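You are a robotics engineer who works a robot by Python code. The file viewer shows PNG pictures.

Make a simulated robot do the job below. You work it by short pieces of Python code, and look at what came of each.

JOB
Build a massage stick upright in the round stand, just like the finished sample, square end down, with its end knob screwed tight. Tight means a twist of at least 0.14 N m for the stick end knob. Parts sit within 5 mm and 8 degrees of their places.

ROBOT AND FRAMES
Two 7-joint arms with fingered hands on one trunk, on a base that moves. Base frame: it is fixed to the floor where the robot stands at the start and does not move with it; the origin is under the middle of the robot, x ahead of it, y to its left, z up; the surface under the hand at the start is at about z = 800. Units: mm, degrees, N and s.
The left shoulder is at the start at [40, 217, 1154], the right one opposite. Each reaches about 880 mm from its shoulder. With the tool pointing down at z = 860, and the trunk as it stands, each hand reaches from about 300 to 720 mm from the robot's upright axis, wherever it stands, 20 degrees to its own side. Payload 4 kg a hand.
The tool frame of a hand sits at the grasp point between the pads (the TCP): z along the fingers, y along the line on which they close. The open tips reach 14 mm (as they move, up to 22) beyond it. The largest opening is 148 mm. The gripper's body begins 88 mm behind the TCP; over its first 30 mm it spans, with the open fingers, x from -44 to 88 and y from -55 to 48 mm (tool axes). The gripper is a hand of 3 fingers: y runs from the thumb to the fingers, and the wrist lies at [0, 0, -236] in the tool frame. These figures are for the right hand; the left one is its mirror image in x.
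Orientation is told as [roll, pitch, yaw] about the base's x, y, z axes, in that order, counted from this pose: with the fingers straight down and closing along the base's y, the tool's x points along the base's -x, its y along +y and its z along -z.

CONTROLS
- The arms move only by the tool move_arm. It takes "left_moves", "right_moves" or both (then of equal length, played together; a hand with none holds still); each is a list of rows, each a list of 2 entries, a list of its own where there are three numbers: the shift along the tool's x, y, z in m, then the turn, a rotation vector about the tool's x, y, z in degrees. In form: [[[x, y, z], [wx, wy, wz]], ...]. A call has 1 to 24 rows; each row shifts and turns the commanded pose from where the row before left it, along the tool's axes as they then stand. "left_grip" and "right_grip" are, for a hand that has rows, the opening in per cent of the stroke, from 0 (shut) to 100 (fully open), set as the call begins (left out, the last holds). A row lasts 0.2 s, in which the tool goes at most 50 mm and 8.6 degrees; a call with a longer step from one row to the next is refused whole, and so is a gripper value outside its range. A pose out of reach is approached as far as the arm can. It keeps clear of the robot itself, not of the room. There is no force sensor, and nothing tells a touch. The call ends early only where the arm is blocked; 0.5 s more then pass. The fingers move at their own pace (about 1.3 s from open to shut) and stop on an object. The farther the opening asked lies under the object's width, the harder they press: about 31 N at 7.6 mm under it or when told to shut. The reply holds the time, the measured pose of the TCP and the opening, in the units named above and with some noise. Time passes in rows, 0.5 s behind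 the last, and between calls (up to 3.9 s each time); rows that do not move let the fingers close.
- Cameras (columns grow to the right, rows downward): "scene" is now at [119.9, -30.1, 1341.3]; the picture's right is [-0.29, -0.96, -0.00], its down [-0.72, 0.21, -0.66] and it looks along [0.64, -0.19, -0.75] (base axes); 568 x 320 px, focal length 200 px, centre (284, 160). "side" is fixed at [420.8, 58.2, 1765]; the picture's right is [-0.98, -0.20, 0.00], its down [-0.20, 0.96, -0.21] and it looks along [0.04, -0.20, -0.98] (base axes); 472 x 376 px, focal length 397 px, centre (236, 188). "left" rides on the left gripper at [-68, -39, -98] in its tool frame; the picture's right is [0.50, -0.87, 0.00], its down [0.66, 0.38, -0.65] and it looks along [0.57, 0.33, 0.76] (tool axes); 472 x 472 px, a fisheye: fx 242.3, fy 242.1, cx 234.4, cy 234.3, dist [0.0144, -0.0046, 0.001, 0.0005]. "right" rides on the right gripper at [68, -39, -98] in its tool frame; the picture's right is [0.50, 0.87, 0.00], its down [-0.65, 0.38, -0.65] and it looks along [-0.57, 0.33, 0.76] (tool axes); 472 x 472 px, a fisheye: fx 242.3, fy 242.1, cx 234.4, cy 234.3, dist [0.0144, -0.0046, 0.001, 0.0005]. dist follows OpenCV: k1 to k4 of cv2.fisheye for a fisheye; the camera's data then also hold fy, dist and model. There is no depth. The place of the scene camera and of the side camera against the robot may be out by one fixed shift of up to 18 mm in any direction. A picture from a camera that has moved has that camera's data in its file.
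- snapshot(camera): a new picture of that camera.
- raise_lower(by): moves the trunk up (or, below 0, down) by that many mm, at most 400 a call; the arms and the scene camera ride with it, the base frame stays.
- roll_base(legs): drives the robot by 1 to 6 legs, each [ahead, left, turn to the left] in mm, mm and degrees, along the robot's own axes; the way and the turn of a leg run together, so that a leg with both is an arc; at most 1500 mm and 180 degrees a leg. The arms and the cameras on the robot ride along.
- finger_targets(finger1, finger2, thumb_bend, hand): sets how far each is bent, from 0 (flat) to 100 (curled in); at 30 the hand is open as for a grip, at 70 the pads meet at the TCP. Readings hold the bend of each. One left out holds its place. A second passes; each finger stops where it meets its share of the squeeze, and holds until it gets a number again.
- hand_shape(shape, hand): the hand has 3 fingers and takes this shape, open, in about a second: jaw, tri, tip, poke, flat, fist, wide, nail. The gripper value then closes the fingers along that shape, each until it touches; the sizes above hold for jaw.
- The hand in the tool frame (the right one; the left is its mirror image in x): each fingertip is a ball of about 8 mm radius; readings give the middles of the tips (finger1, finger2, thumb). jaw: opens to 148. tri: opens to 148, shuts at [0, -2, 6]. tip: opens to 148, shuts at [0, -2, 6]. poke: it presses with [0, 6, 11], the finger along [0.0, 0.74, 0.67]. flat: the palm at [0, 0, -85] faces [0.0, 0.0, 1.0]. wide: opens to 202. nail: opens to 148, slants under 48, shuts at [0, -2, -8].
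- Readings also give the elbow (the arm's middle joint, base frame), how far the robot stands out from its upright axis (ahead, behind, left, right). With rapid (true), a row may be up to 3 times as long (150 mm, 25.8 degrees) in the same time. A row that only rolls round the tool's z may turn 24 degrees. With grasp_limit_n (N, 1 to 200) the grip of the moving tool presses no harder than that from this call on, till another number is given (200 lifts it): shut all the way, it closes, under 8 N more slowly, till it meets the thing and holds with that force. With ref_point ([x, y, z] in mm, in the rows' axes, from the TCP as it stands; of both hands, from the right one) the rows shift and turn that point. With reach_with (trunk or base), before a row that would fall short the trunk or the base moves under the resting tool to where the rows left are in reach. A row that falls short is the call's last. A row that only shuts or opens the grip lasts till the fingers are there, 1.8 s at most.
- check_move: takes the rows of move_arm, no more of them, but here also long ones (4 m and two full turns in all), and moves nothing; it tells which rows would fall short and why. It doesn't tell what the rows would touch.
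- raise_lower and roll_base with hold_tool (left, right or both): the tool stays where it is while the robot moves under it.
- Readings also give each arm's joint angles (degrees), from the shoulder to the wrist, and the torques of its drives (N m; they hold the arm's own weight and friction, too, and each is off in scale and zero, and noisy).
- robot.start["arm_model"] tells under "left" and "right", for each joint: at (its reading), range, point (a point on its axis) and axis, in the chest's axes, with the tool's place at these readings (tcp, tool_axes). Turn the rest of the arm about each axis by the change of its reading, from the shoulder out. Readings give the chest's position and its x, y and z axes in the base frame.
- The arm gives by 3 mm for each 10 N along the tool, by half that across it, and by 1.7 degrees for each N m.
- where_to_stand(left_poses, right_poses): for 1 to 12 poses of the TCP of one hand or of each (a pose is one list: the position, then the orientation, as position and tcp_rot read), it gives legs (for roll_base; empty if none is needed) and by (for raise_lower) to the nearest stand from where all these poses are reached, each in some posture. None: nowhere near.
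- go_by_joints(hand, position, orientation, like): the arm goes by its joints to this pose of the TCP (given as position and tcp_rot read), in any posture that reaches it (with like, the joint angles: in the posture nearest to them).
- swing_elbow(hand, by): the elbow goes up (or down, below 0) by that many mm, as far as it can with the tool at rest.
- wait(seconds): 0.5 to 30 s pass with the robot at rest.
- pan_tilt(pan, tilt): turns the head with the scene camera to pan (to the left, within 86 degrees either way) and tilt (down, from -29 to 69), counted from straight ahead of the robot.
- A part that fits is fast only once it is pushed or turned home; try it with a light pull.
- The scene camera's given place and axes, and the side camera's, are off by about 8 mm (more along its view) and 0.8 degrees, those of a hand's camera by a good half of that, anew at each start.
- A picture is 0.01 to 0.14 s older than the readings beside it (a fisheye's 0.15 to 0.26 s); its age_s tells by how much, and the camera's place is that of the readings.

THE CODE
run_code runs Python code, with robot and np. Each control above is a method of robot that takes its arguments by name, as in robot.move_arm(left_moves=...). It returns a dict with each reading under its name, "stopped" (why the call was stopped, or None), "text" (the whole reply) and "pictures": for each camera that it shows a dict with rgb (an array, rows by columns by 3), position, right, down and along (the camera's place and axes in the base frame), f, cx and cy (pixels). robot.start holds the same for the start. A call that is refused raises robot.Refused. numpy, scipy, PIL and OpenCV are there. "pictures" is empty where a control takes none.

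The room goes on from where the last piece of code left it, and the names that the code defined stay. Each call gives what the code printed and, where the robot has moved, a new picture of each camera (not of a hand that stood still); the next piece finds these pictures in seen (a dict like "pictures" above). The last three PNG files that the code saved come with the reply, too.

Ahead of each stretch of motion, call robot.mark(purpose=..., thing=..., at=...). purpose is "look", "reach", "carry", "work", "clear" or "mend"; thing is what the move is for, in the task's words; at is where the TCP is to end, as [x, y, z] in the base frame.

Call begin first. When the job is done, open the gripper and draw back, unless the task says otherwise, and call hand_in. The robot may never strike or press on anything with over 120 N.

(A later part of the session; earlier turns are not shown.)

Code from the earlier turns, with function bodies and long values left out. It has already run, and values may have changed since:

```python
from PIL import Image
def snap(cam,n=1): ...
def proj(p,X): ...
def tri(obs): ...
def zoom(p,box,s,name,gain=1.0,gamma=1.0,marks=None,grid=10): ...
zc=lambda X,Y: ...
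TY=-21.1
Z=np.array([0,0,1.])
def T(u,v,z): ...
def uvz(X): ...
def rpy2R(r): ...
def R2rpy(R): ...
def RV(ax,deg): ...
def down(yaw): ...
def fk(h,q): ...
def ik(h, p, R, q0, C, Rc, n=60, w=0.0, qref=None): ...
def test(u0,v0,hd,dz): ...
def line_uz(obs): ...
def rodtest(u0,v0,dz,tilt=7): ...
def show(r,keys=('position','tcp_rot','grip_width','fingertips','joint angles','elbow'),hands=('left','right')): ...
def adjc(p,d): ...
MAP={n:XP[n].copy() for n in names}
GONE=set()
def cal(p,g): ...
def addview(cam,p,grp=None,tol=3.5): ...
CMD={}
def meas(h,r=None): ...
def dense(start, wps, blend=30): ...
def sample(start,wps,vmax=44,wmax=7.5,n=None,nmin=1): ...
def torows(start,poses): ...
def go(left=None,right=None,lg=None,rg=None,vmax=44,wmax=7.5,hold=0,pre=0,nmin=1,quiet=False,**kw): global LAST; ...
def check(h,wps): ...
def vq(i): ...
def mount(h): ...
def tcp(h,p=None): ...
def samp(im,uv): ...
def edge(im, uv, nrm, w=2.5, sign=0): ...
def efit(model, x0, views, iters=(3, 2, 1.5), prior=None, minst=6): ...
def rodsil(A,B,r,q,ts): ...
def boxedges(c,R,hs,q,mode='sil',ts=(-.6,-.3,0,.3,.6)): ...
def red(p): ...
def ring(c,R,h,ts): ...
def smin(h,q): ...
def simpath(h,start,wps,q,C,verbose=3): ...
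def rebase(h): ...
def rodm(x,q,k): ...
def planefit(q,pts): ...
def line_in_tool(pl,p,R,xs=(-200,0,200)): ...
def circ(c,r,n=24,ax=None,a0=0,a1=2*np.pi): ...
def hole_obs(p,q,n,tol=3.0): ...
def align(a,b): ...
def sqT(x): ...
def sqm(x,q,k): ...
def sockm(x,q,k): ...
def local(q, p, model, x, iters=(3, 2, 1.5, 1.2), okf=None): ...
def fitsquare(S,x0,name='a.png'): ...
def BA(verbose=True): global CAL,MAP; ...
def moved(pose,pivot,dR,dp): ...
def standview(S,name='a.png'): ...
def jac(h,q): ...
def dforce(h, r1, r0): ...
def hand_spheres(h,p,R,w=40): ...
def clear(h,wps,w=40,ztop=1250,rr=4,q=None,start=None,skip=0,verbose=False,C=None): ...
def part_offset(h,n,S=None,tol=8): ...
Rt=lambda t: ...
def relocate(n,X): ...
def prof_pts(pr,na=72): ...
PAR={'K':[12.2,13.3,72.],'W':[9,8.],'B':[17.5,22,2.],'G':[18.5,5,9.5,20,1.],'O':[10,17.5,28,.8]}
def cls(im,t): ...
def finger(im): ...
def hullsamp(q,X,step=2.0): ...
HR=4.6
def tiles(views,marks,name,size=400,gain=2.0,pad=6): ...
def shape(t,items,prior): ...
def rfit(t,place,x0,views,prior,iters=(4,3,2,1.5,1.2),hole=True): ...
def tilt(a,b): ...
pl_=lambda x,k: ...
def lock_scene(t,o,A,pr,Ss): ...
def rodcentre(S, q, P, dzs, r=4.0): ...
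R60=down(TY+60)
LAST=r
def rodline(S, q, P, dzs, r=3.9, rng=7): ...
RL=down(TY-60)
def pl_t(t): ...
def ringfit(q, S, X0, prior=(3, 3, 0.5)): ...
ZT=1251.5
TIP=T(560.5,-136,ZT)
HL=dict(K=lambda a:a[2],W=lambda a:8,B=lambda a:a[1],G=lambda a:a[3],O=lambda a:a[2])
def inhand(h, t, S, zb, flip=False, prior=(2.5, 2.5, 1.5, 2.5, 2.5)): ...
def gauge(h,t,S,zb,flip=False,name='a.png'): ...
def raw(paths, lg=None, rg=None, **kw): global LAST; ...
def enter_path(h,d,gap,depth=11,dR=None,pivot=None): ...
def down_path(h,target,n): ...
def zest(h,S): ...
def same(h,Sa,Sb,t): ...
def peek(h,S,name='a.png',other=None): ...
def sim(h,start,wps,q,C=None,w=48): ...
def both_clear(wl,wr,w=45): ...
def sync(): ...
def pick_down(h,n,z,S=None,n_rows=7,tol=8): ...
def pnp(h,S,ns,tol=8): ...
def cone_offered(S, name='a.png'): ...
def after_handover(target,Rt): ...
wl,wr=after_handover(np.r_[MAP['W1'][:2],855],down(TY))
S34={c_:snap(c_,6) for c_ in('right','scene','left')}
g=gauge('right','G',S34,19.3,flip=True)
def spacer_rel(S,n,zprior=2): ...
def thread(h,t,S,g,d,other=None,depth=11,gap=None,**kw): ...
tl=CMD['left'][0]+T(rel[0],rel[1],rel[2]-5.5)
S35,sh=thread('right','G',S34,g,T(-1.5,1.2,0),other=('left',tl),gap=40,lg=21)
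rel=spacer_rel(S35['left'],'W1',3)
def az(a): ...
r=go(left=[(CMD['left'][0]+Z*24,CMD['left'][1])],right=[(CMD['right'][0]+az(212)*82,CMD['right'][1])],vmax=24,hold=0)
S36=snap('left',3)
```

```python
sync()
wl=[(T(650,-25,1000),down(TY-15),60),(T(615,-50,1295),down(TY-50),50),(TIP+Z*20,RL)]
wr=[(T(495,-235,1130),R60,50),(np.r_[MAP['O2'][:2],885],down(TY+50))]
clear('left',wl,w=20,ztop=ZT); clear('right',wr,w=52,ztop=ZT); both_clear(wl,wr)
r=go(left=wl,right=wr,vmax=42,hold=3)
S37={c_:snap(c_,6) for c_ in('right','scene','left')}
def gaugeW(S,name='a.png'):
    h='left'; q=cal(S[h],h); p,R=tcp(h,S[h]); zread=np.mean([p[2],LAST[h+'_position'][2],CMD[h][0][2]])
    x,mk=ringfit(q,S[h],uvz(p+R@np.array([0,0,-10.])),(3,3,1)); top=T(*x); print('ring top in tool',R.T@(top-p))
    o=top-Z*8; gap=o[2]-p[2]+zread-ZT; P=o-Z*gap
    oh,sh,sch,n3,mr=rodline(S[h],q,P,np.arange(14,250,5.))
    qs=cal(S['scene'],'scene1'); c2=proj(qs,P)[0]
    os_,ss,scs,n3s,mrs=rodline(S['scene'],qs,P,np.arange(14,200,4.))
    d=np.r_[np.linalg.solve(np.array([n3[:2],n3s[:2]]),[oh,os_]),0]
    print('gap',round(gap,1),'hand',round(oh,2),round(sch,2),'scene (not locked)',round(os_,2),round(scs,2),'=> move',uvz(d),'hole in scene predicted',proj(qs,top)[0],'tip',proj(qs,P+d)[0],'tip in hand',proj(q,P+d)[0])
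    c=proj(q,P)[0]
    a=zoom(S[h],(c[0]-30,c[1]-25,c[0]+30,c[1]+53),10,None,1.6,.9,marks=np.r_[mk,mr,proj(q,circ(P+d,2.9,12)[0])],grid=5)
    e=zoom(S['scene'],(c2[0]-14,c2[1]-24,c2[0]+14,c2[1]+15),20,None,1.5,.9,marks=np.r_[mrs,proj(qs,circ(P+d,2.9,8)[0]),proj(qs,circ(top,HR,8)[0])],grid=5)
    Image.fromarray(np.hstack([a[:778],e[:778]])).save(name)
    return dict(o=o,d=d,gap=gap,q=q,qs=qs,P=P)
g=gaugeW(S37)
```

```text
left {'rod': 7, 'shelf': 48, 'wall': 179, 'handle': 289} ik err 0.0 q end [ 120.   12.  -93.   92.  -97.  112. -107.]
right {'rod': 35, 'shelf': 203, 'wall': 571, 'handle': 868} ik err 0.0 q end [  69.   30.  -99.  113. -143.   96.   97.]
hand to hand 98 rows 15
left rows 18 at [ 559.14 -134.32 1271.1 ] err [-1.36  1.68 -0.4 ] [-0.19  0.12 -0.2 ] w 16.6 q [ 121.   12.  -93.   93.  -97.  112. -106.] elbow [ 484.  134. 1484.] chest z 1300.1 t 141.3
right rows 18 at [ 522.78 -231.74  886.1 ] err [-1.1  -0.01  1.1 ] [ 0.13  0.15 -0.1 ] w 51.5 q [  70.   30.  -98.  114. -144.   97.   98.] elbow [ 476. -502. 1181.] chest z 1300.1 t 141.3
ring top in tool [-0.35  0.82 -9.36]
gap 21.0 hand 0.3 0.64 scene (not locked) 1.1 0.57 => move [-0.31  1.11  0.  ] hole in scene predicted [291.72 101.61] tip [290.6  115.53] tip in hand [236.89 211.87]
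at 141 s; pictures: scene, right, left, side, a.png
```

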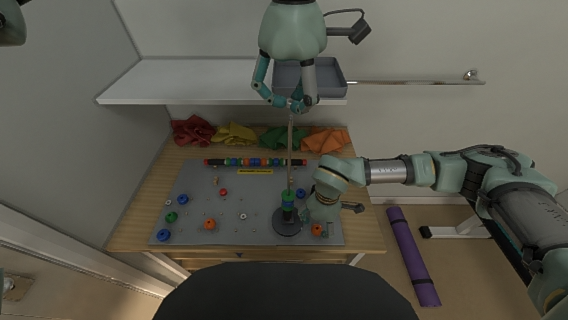

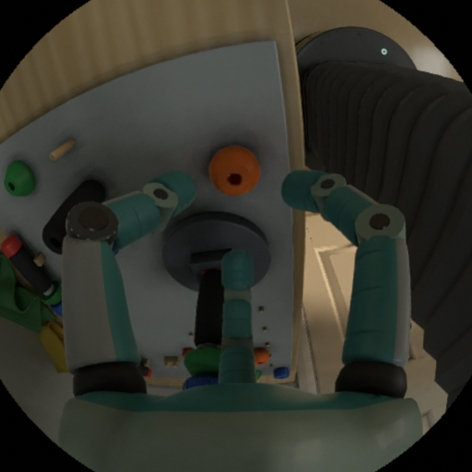

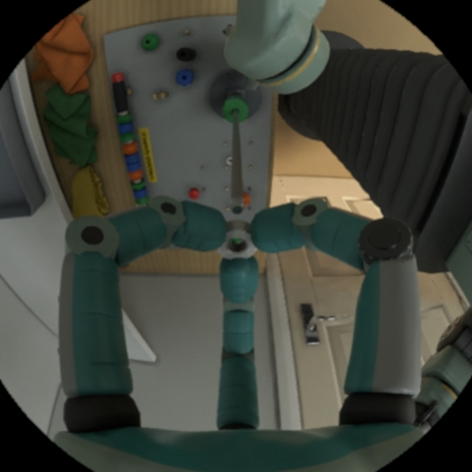

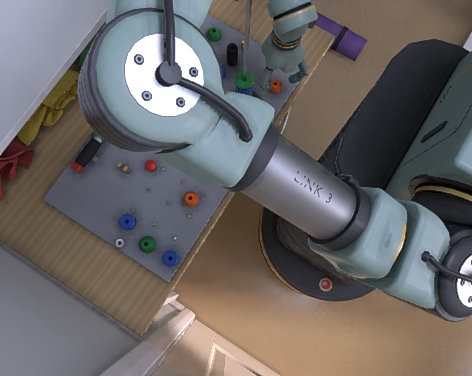

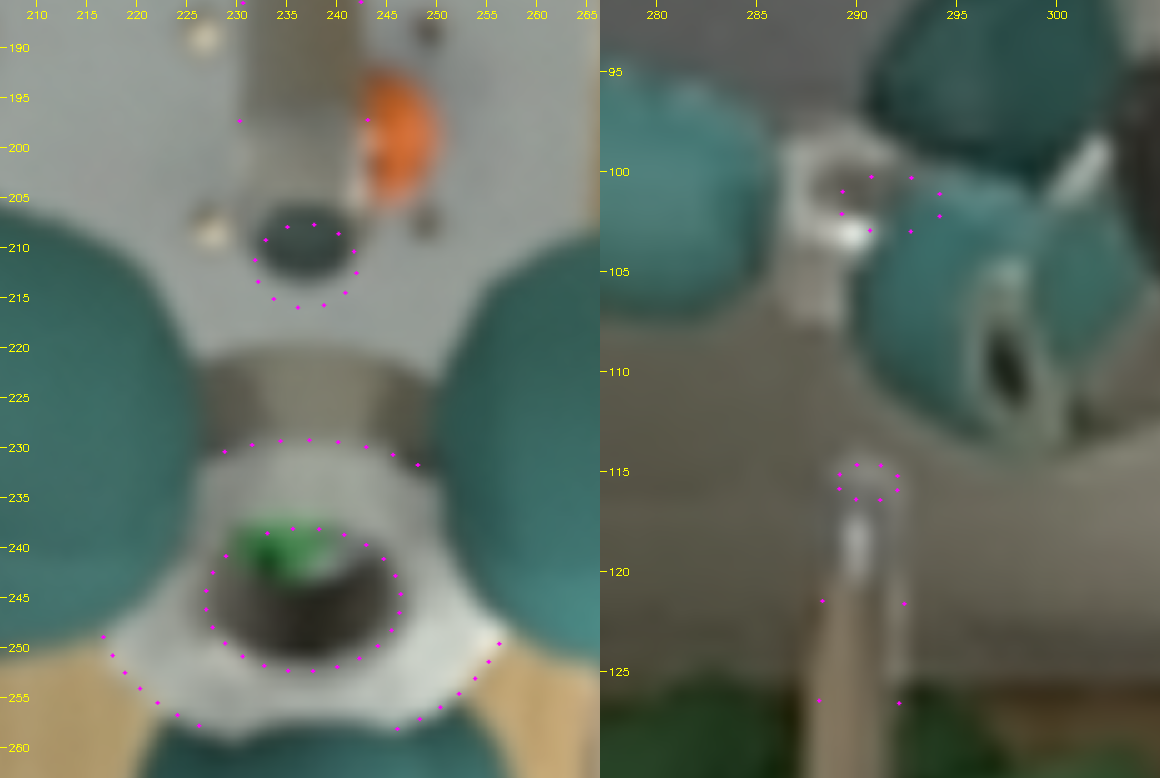

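```python
tr=pick_down('right','O2',829.5,S37['right'])
P1=enter_path('left',T(-0.3,-0.4,0),21.3,12)
raw(dict(left=P1+[P1[-1]],right=down_path('right',tr,len(P1)-1)))
S38={c_:snap(c_,3) for c_ in('right','scene','left')}; peek('left',S38,other='right')
x,pr,mk=inhand('right','O',S38['right'],19.5,prior=(3,3,3,.1,.1))
```

```text
O2 seen [ 523.49 -230.81  837.48] map [ 523.88 -231.73  837.48]
[  1.57   0.67 -49.15]
left at [ 558.23 -137.24 1238.8 ] err [-1.97 -0.84  0.6 ] w 16.3 q [ 117.   13.  -93.   97.  -98.  109. -102.] elbow [ 493.  140. 1463.] t 143.3
right at [ 524.04 -229.75  827.1 ] err [-1.4   1.32 -1.03] w 51.5 q [  63.   28. -100.  106. -147.   91.   97.] elbow [ 467. -490. 1144.] t 143.3
part [ 523.42 -231.98  812.62    0.02   -0.03] res 0.22 in tool [ 1.49 -1.57 15.62]
at 143 s; pictures: scene, right, left, side, a.png
```

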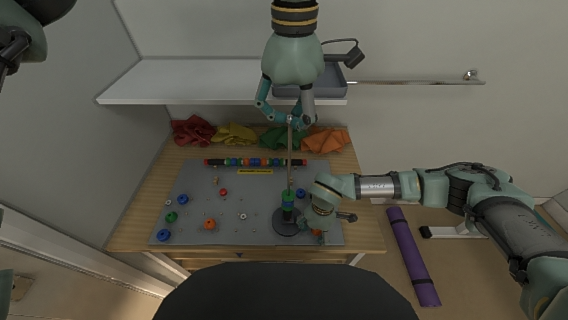

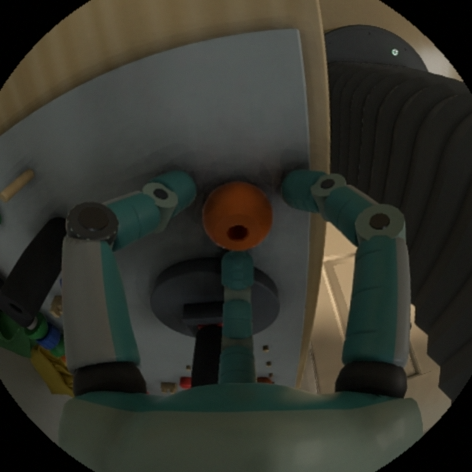

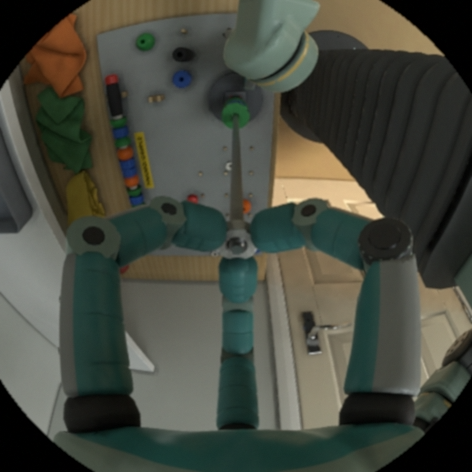

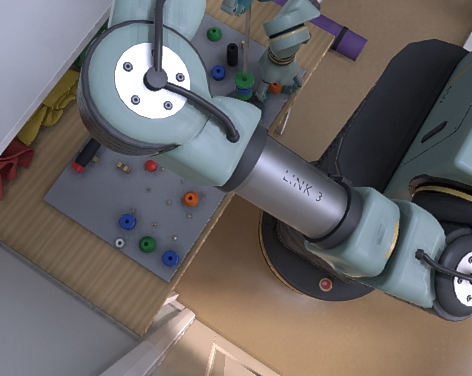

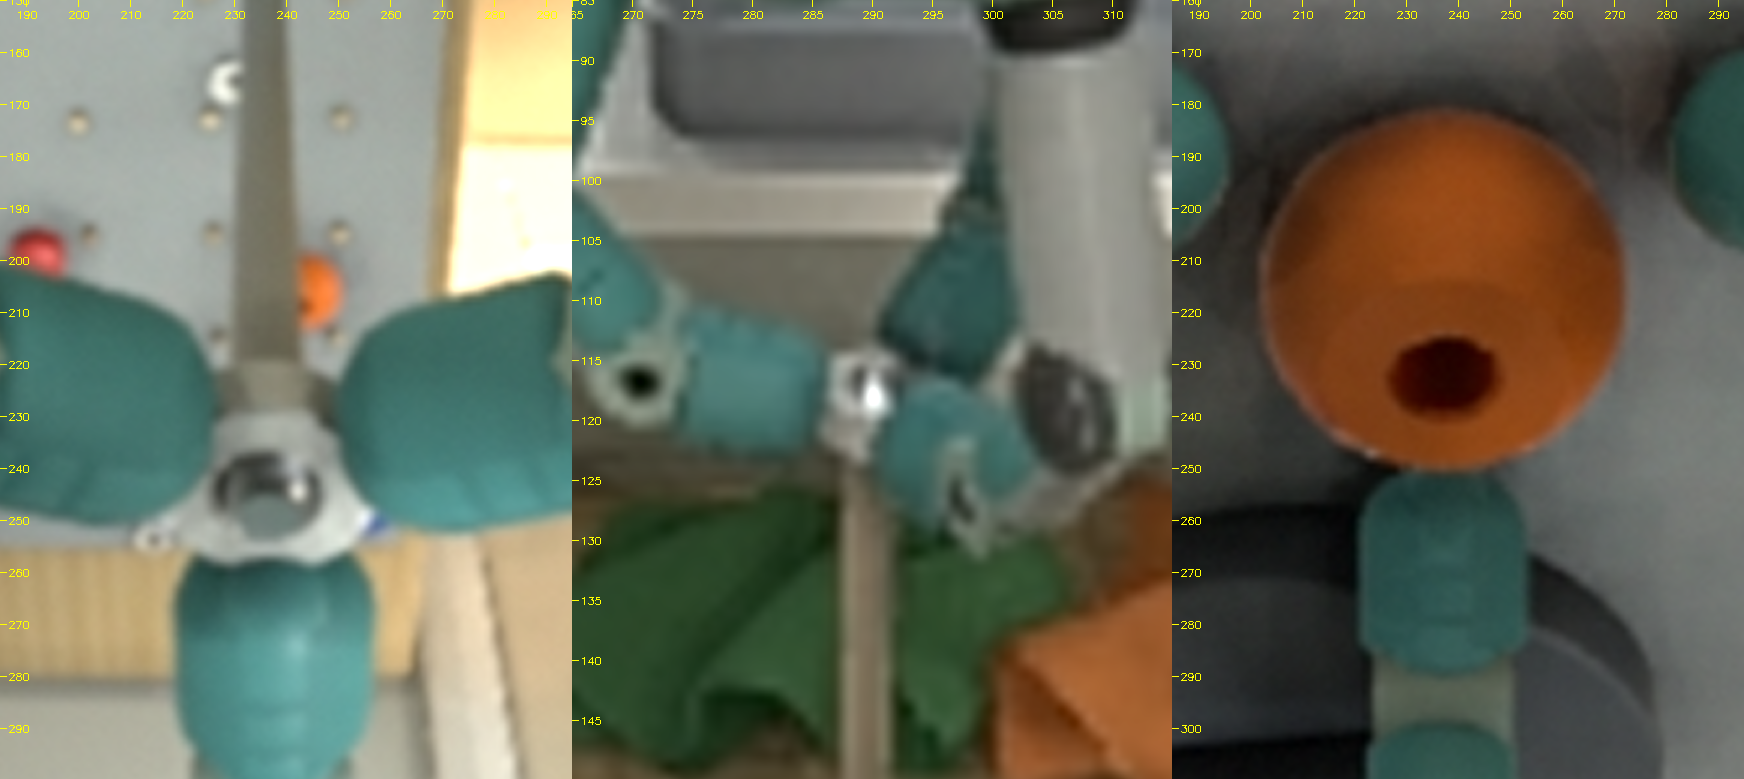

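```python
r=go(left=[(CMD['left'][0]-Z*35,CMD['left'][1])],right=[(CMD['right'][0]+T(0,-1,1.3),CMD['right'][1])],vmax=14)
robot.mark(purpose='clear',thing='second white spacer',at=CMD['left'][0].tolist())
r=go(left=[],right=[],lg=32.3,rg=0,grasp_limit_n=7,hold=2); print(r['left_fingertips'],r['right_fingertips'])
GONE.add('O2'); qL=np.array(LAST['left_joint angles']); p_,R_=CMD['left']
for n in('B1','B3','G1','W4','O1','W3'):
    print(n,sim('left',CMD['left'],[(p_+T(0,85,4),R_,35),(np.r_[MAP[n][:2],870],down(TY),10),(np.r_[MAP[n][:2],810],down(TY))],qL))
X,e=tri([(vq(1),zc(178,540)),(vq(3),(153,180)),(vq(0),(146,337))]); print('table corner at the wall',uvz(X),e)
```

```text
left rows 3 at [ 559.62 -136.38 1204.  ] err [-0.58  0.02  0.8 ] [-0.19  0.12 -0.2 ] w 15.8 q [ 113.   13.  -94.  100. -102.  106.  -98.] elbow [ 504.  142. 1439.] chest z 1299.7 t 145.0
right rows 3 at [ 523.7  -231.92  830.4 ] err [-1.74  0.15  0.97] [ 0.13  0.15 -0.1 ] w 51.5 q [  63.   28. -100.  107. -147.   92.   97.] elbow [ 466. -493. 1145.] chest z 1299.7 t 145.0
left rows 3 at [ 559.96 -136.15 1203.9 ] err [-0.24  0.25  0.7 ] [-0.19  0.12 -0.2 ] w 47.8 q [ 113.   13.  -94.  100. -102.  106.  -98.] elbow [ 504.  142. 1439.] chest z 1299.7 t 146.6
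right rows 3 at [ 523.57 -231.86  830.3 ] err [-1.87  0.21  0.87] [ 0.13  0.15 -0.1 ] w 33.2 q [  63.   28. -100.  107. -147.   92.   97.] elbow [ 466. -493. 1145.] chest z 1299.7 t 146.6
[[-27.3, 16.3, -8.3], [27.1, 15.4, -8.5], [-0.1, -32.2, -8.6]] [[20.6, 12.0, 5.5], [-20.4, 12.0, 4.2], [0.1, -24.5, 4.9]]
B1 (array([  68.27,   48.07, -103.13,   73.09, -115.27,   68.08,  -79.96]), {'err': 0.02, 'smin': 0.27, 'lim': 32.32, 'ev': 360.27, 'handle': 204.47, 'rod': 14.63, 'chest': 353.97}, array([ 415.,  340., 1196.]))
B3 (array([  67.22,   65.08, -110.46,  102.55, -128.88,   62.19,  -59.98]), {'err': 0.02, 'smin': 0.3, 'lim': 19.57, 'ev': 418.67, 'handle': 197.52, 'rod': 14.73, 'chest': 264.97}, array([ 332.,  407., 1221.]))
G1 (array([  67.92,   58.02, -106.57,   88.6 , -120.55,   64.4 ,  -70.92]), {'err': 0.02, 'smin': 0.29, 'lim': 26.57, 'ev': 396.95, 'handle': 193.19, 'rod': 14.71, 'chest': 305.84}, array([ 369.,  383., 1211.]))
W4 (array([  68.03,   52.22, -103.86,   70.35, -111.05,   65.9 ,  -87.13]), {'err': 0.03, 'smin': 0.26, 'lim': 31.12, 'ev': 379.72, 'handle': 196.97, 'rod': 15.02, 'chest': 331.63}, array([ 397.,  359., 1201.]))
O1 (array([  66.4 ,   47.01, -106.26,  103.58, -136.74,   73.89,  -45.15]), {'err': 0.02, 'smin': 0.34, 'lim': 24.56, 'ev': 346.29, 'handle': 196.74, 'rod': 6.31, 'chest': 359.38}, array([ 415.,  336., 1185.]))
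W3 (array([  67.13,   30.95, -104.76,   95.64, -136.39,   79.03,  -40.08]), {'err': 0.01, 'smin': 0.36, 'lim': 27.61, 'ev': 263.96, 'handle': 254.77, 'rod': -2.22, 'chest': 414.89}, array([ 470.,  251., 1166.]))
table corner at the wall [457.7  451.02 797.4 ] [array([-0.32,  1.44]), array([1.72, 2.4 ]), array([-3.72, -1.33])]
at 147 s; pictures: scene, right, left, side
```

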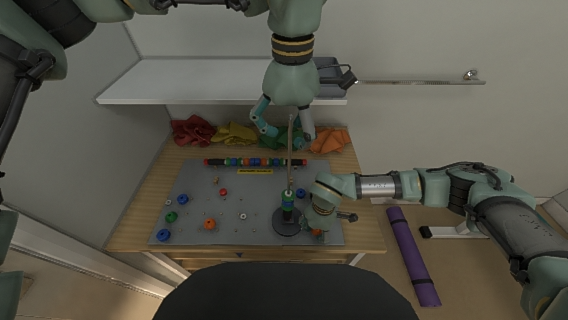

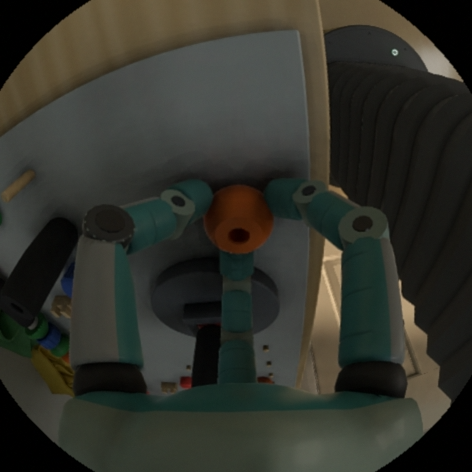

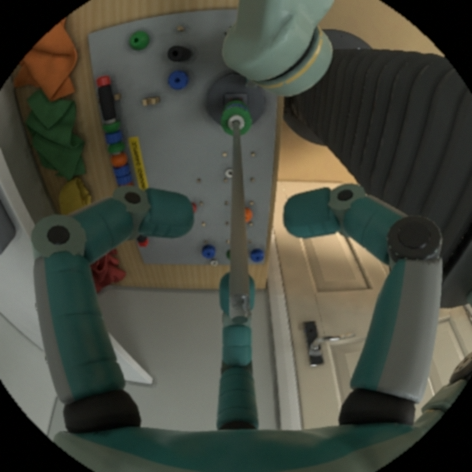

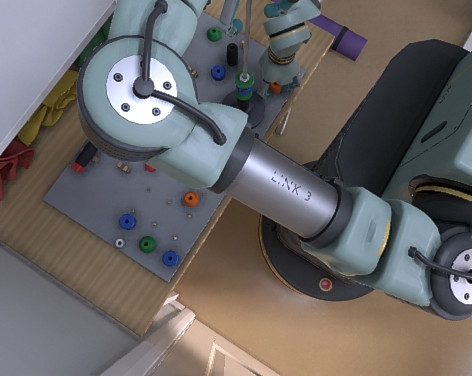

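```python
sync(); p_,R_=CMD['left']; pr_,Rr_=CMD['right']
wl=[(p_+T(0,90,4),R_,35),(T(610,150,1080),down(TY-62),60),(np.r_[MAP['B1'][:2],870],down(TY-65))]
wr=[(pr_+Z*40,Rr_,20),(T(515,-255,1100),R60,60),(T(535,-235,1325),R60,55),(TIP+Z*(18+40),R60)]
clear('left',wl,w=48,ztop=ZT); clear('right',wr,w=36,ztop=ZT,rr=4); both_clear(wl,wr)
robot.mark(purpose='carry',thing='first orange ball',at=(TIP-Z*45).tolist())
r=go(left=wl,right=wr,vmax=42,hold=3)
S39={c_:snap(c_,6) for c_ in('right','scene','left')}
g=gauge('right','O',S39,17.5)
```

```text
left {'rod': 15, 'shelf': 93, 'wall': 30, 'handle': 180} ik err 0.0 q end [  80.   51. -111.   81. -112.   71. -143.]
right {'rod': 38, 'shelf': 204, 'wall': 522, 'handle': 860} ik err 0.0 q end [ 118.   13.  -84.   89. -107.  127.   65.]
hand to hand 82 rows 16
left rows 19 at [636.   256.24 870.  ] err [1.63 2.03 0.  ] [ 0.04 -0.09 -0.1 ] w 47.8 q [  80.   52. -111.   83. -112.   71. -142.] elbow [ 411.  356. 1249.] chest z 1300.2 t 151.6
right rows 19 at [ 560.69 -136.93 1308.8 ] err [ 0.19 -0.93 -0.7 ] [ 0.09 -0.05 -0.1 ] w 33.0 q [ 118.   13.  -84.   90. -108.  127.   66.] elbow [ 486. -400. 1475.] chest z 1300.2 t 151.6
part [ 559.57 -135.59 1291.87    1.16   -0.39] res 0.18 in tool [-0.47  0.7  16.21]
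scene shift [ 0.56 -1.64] 0.09896166578600388
gap 41.1 hand 2.2 -0.002 0.56 [-1.   -0.03  0.  ] scene 1.6 0.001 0.57 => move [-2.26  1.7   0.  ]
at 152 s; pictures: scene, right, left, side, a.png
```

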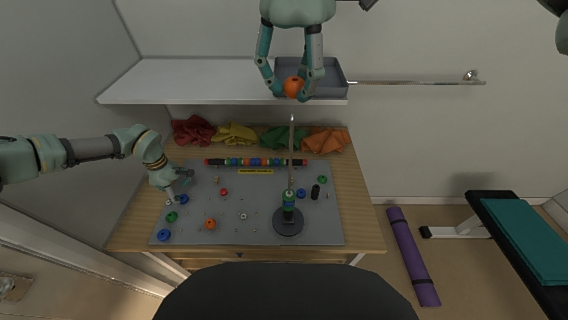

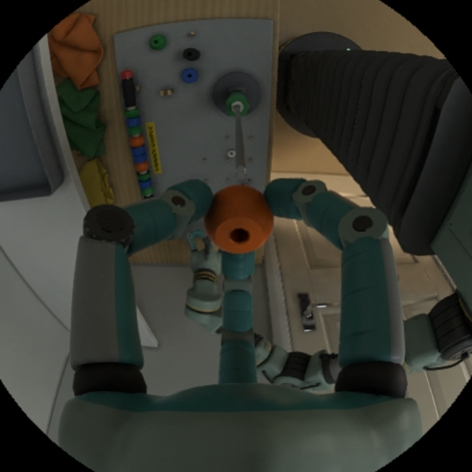

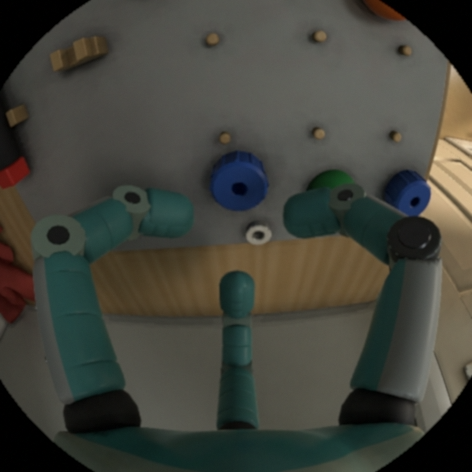

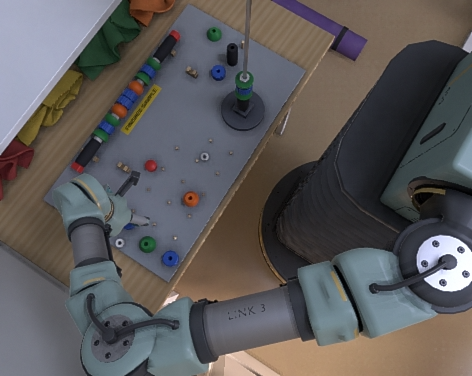

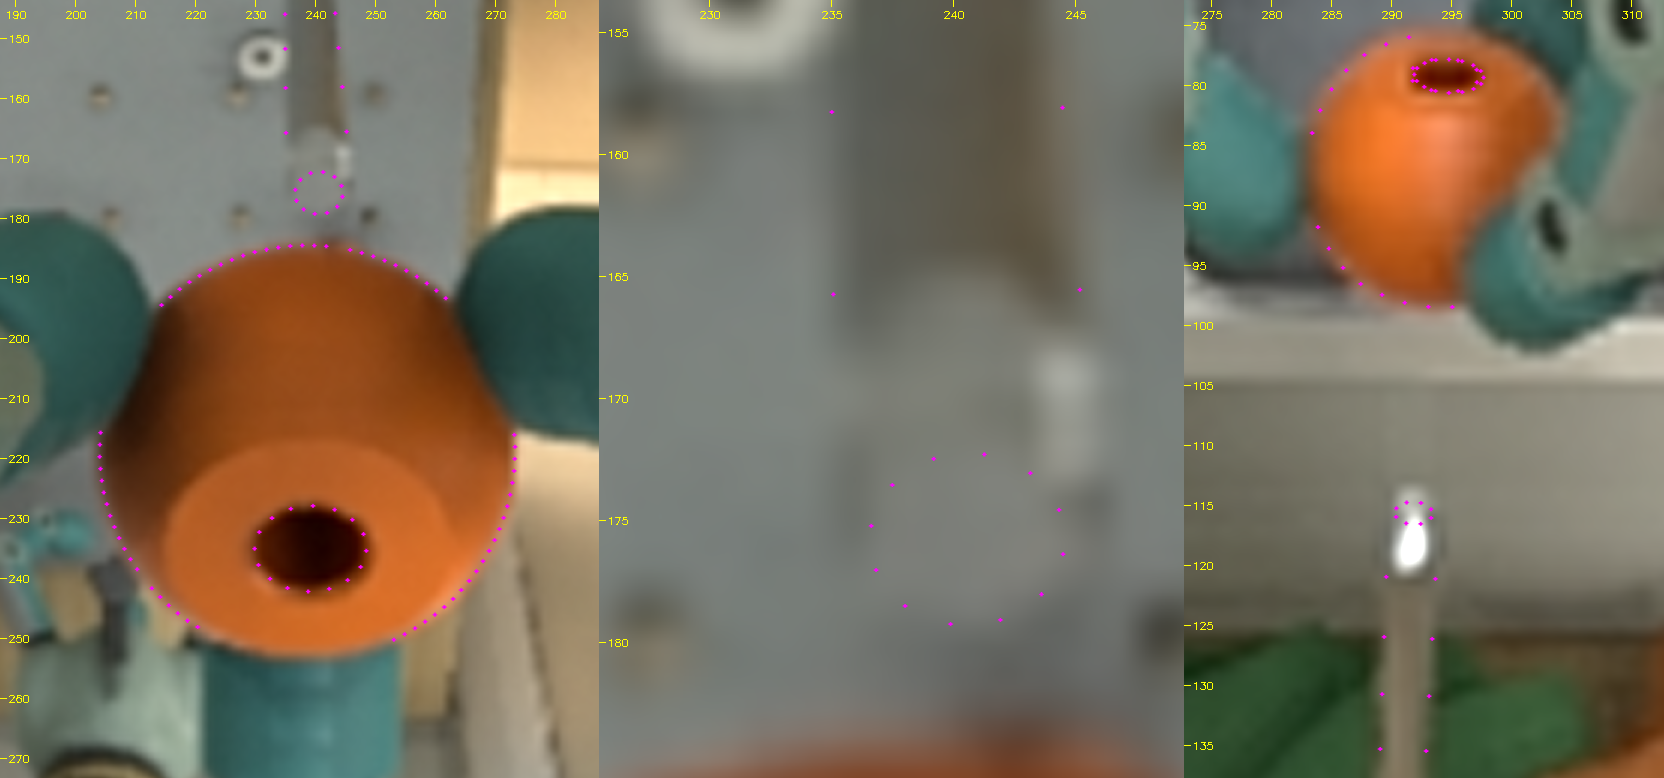

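```python
def part_rel(h,t,n,S):
    off,_=part_offset(h,n,S,8); p,R=tcp(h,S); L=HL[t](PAR[t])
    x,e,mk=rfit(t,pl_t(t),np.r_[uvz(p+off-Z*L),0,0],[(cal(S,h),S)],[3,3,2,.1,.1]); rel=x[:3]-uvz(p); print('foot from the TCP',rel,round(e,2)); return rel
rel=part_rel('left','B','B1',S39['left'])
tl=CMD['left'][0]+T(rel[0],rel[1],rel[2]+5.5)
S40,sh=thread('right','O',S39,g,T(-2.3,1.4,0),other=('left',tl),gap=40)
rel=part_rel('left','B','B1',S40['left'])
```

```text
B1 seen [635.93 253.45 831.42] map [634.36 254.2  831.42]
foot from the TCP [ -0.81  -2.24 -60.91] 0.22
right at [ 557.74 -135.39 1258.4 ] err [-0.46 -0.79 -0.1 ] w 33.0 q [ 112.   14.  -83.   97. -110.  123.   73.] elbow [ 502. -407. 1441.] t 153.7
left at [634.95 251.44 814.8 ] err [ 1.4  -0.52  0.21] w 47.8 q [  73.   48. -110.   76. -112.   65. -142.] elbow [ 418.  343. 1214.] t 153.7
part shift in picture [-0.2  0. ] 3604 3598
B1 seen [633.9  252.96 831.42] map [634.36 254.2  831.42]
foot from the TCP [ 0.35  2.17 -5.44] 0.22
at 154 s; pictures: scene, right, left, side, a.png
```

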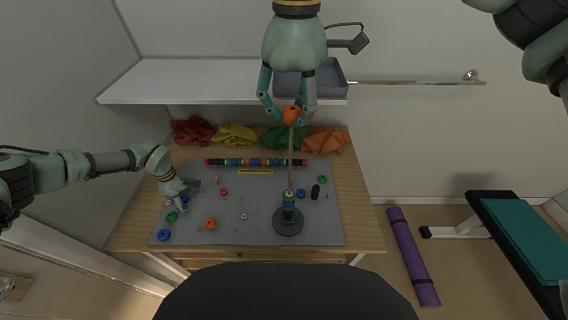

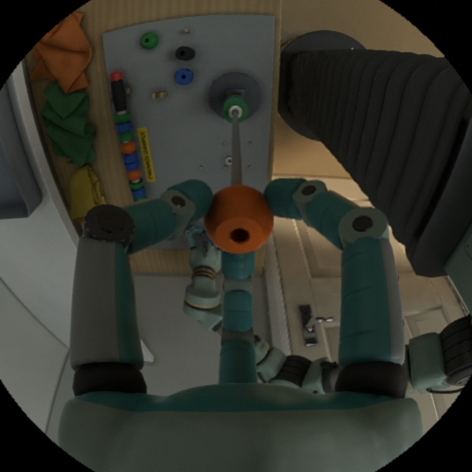

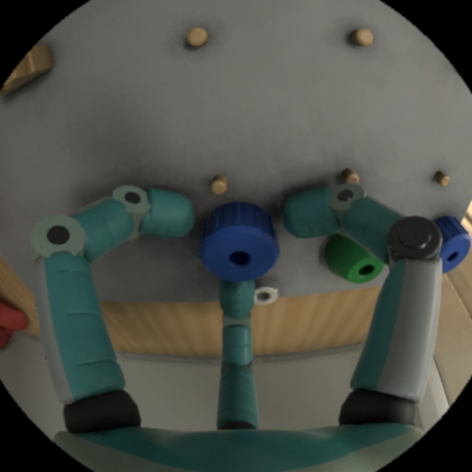

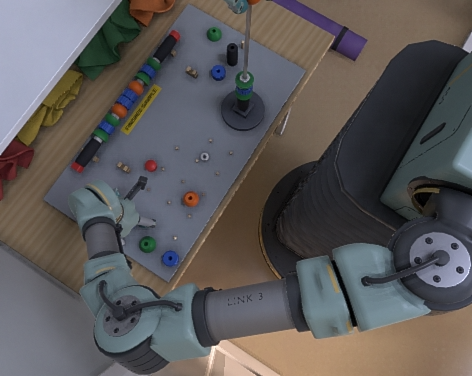

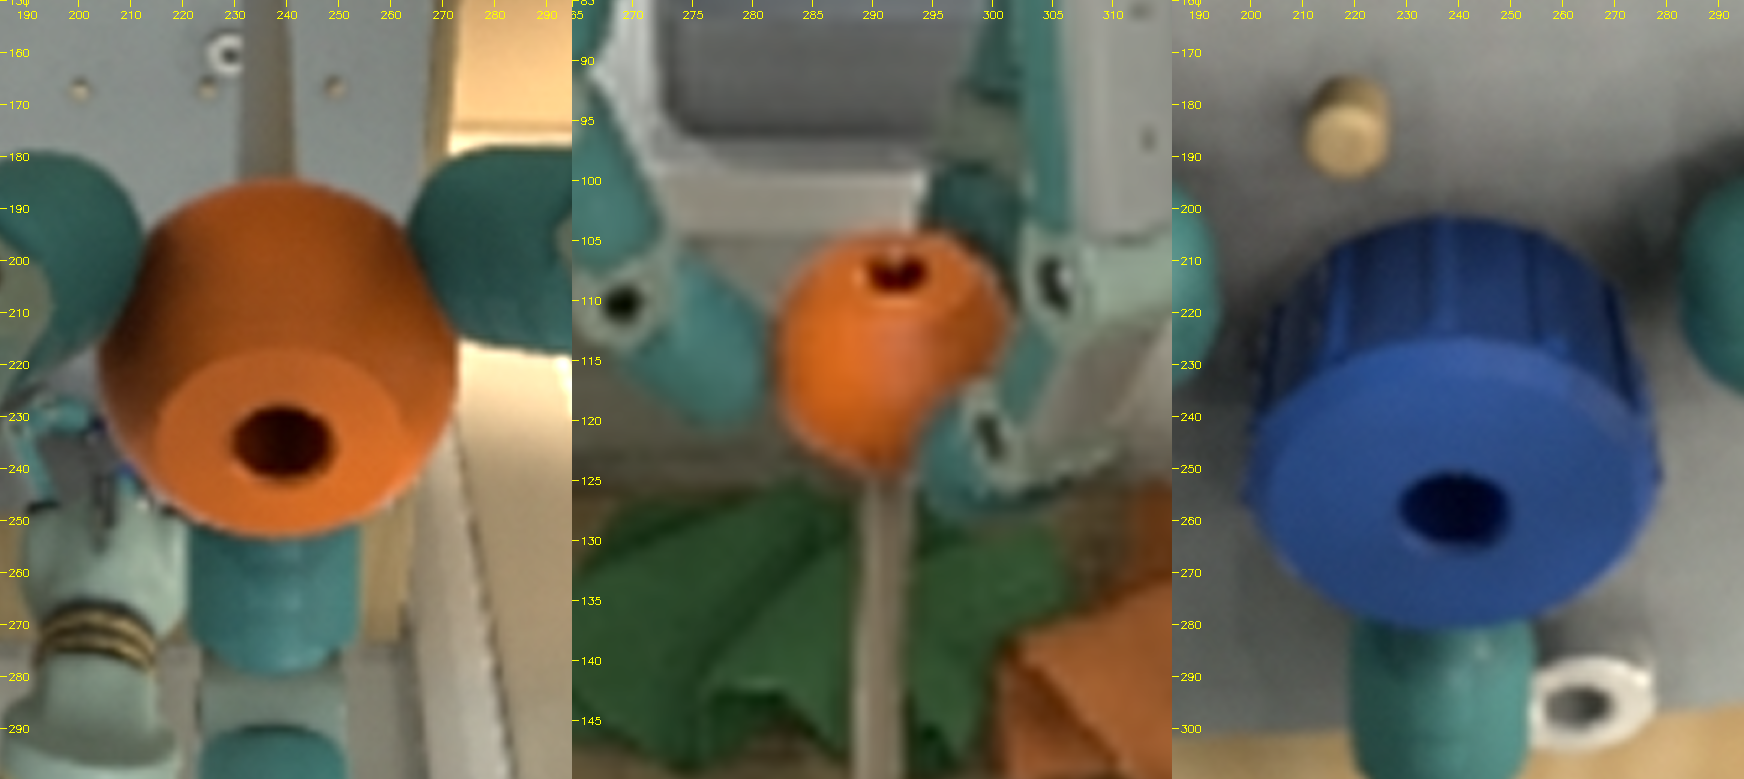

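```python
r=go(right=[(CMD['right'][0]-Z*54,CMD['right'][1])],left=[(CMD['left'][0]+T(0.3,1.5,0),CMD['left'][1])],vmax=17)
robot.mark(purpose='clear',thing='first orange ball',at=CMD['right'][0].tolist())
r=go(left=[],right=[],lg=0,rg=35,grasp_limit_n=7,hold=2); print(r['left_fingertips'],r['right_fingertips'])
GONE.add('B1')
assert 28<r['left_grip_width']<38
sync(); p_,R_=CMD['left']; pr_,Rr_=CMD['right']
wl=[(p_+Z*45,R_,25),(T(600,30,1230),RL,60),(T(575,-70,1310),RL,30),(TIP+Z*(5+40),RL)]
wr=[(pr_+az(328)*85,Rr_,25),(T(640,-215,1080),down(TY+52),50),(np.r_[MAP['B4'][:2],890],down(TY+48))]
clear('left',wl,w=36,ztop=ZT); clear('right',wr,w=52,ztop=ZT); both_clear(wl,wr)
robot.mark(purpose='carry',thing='second blue roller',at=(TIP-Z*50).tolist())
r=go(left=wl,right=wr,vmax=42,hold=3)
S41={c_:snap(c_,6) for c_ in('right','scene','left')}
g=gauge('left','B',S41,4.5)
```

```text
left rows 5 at [635.35 251.81 815.5 ] err [ 1.49 -1.66  0.91] [ 0.04 -0.09  0.  ] w 47.8 q [  73.   48. -110.   76. -112.   65. -142.] elbow [ 418.  343. 1214.] chest z 1300.2 t 155.3
right rows 5 at [ 557.52 -134.83 1204.3 ] err [-0.68 -0.23 -0.2 ] [ 0.09 -0.05 -0.1 ] w 33.0 q [ 106.   15.  -84.  102. -113.  118.   78.] elbow [ 516. -411. 1402.] chest z 1300.2 t 155.3
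left rows 3 at [635.29 251.68 815.4 ] err [ 1.43 -1.79  0.81] [0. 0. 0.] w 31.5 q [  73.   48. -110.   76. -112.   65. -142.] elbow [ 418.  343. 1214.] chest z 1300.2 t 156.8
right rows 3 at [ 557.35 -134.68 1204.4 ] err [-0.85 -0.08 -0.1 ] [ 0.09 -0.05 -0.1 ] w 51.2 q [ 106.   15.  -84.  102. -113.  118.   78.] elbow [ 516. -411. 1402.] chest z 1300.2 t 156.8
[[-19.4, 11.3, -9.4], [20.2, 11.5, -9.2], [0.1, -24.9, -9.0]] [[29.5, 16.9, 5.9], [-29.6, 16.9, 6.0], [-0.1, -34.0, 6.0]]
left {'rod': 34, 'shelf': 93, 'wall': 36, 'handle': 166} ik err 0.0 q end [ 123.   11.  -93.   88.  -96.  115. -111.]
right {'rod': 14, 'shelf': 61, 'wall': 527, 'handle': 788} ik err 0.0 q end [  74.   15.  -96.   74. -130.   91.   77.]
hand to hand 93 rows 18
left rows 21 at [ 557.8  -136.12 1296.2 ] err [-2.7  -0.12 -0.3 ] [-0.07 -0.27 -0.4 ] w 31.4 q [ 123.   12.  -92.   91.  -96.  115. -109.] elbow [ 474.  131. 1500.] chest z 1299.3 t 161.9
right rows 21 at [ 666.31 -182.04  889.7 ] err [ 0.56  2.53 -0.3 ] [0.05 0.36 0.1 ] w 51.3 q [  74.   15.  -96.   76. -129.   91.   78.] elbow [ 516. -413. 1199.] chest z 1299.3 t 161.9
part [ 557.58 -135.73 1291.77    0.78   -1.19] res 0.18 in tool [0.75 0.5  4.24]
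scene shift [-0.04 -1.45] 0.11571061148167543
gap 40.5 hand -2.0 0.0 0.61 [-1.   -0.02  0.  ] scene 1.3 0.001 0.53 => move [1.98 1.23 0.  ]
at 162 s; pictures: scene, right, left, side, a.png
```

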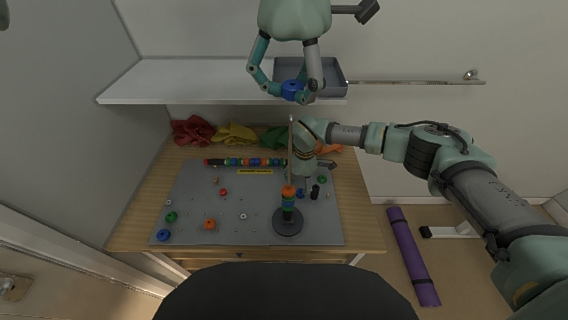

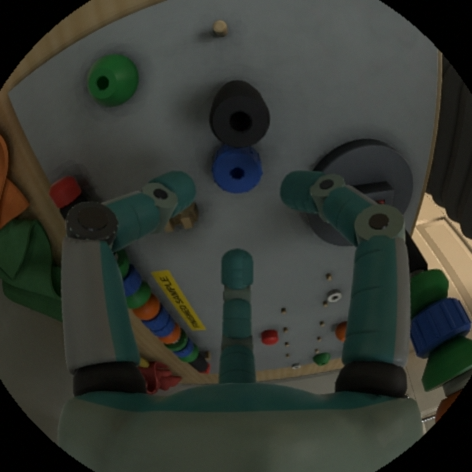

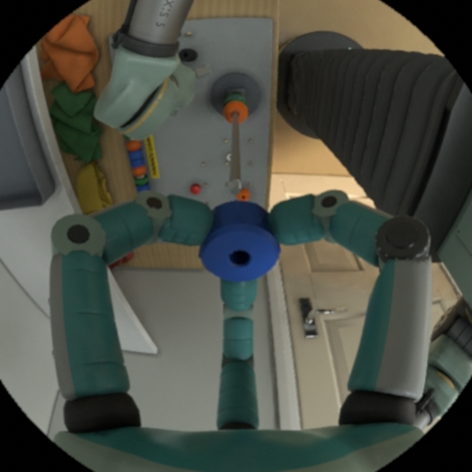

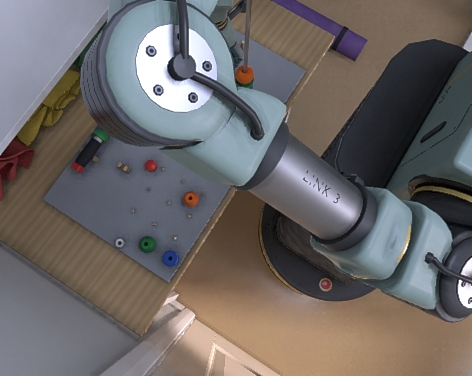

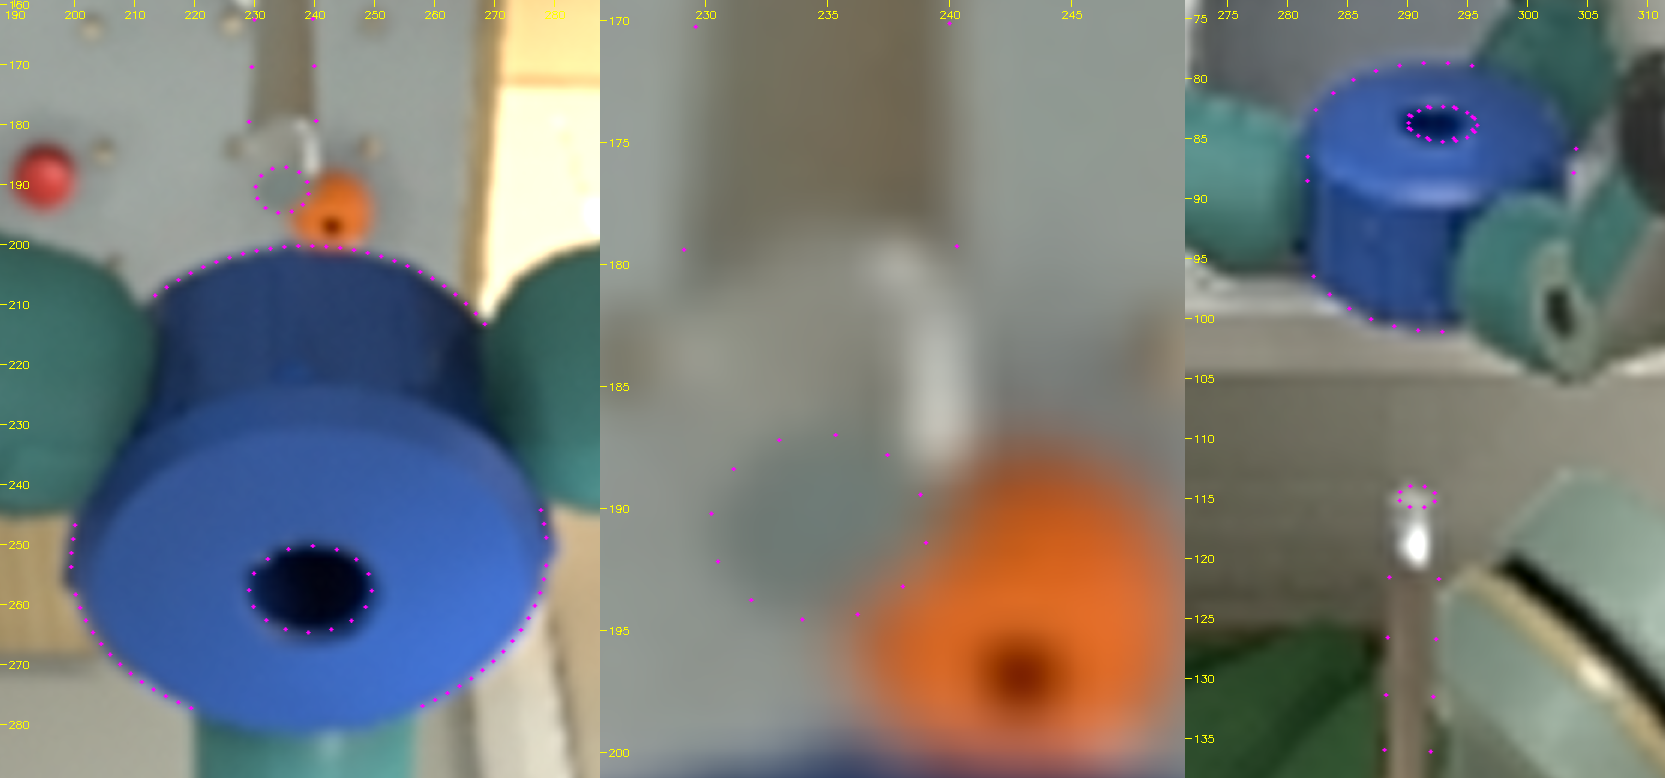

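```python
rel=part_rel('right','B','B4',S41['right'])
tr=CMD['right'][0]+T(rel[0],rel[1],rel[2]+16.5)
S42,sh=thread('left','B',S41,g,T(1.8,0.8,0),other=('right',tr))
rel=part_rel('right','B','B4',S42['right'])
```

```text
B4 seen [ 665.04 -182.13  831.42] map [ 665.74 -184.57  831.42]
foot from the TCP [ -0.1   -0.27 -77.82] 0.19
left at [ 561.44 -133.32 1244.4 ] err [-0.86  1.88 -0.61] w 31.3 q [ 118.   13.  -93.   96.  -98.  110. -103.] elbow [ 489.  142. 1469.] t 164.4
right at [ 666.68 -183.29  828.1 ] err [ 1.04  1.55 -0.58] w 51.3 q [  68.   12.  -97.   68. -131.   85.   76.] elbow [ 507. -395. 1163.] t 164.4
part shift in picture [0. 0.] 4543 4545
not found B4
foot from the TCP [ -0.55  -1.52 -15.98] 0.19
at 164 s; pictures: scene, right, left, side, a.png
```

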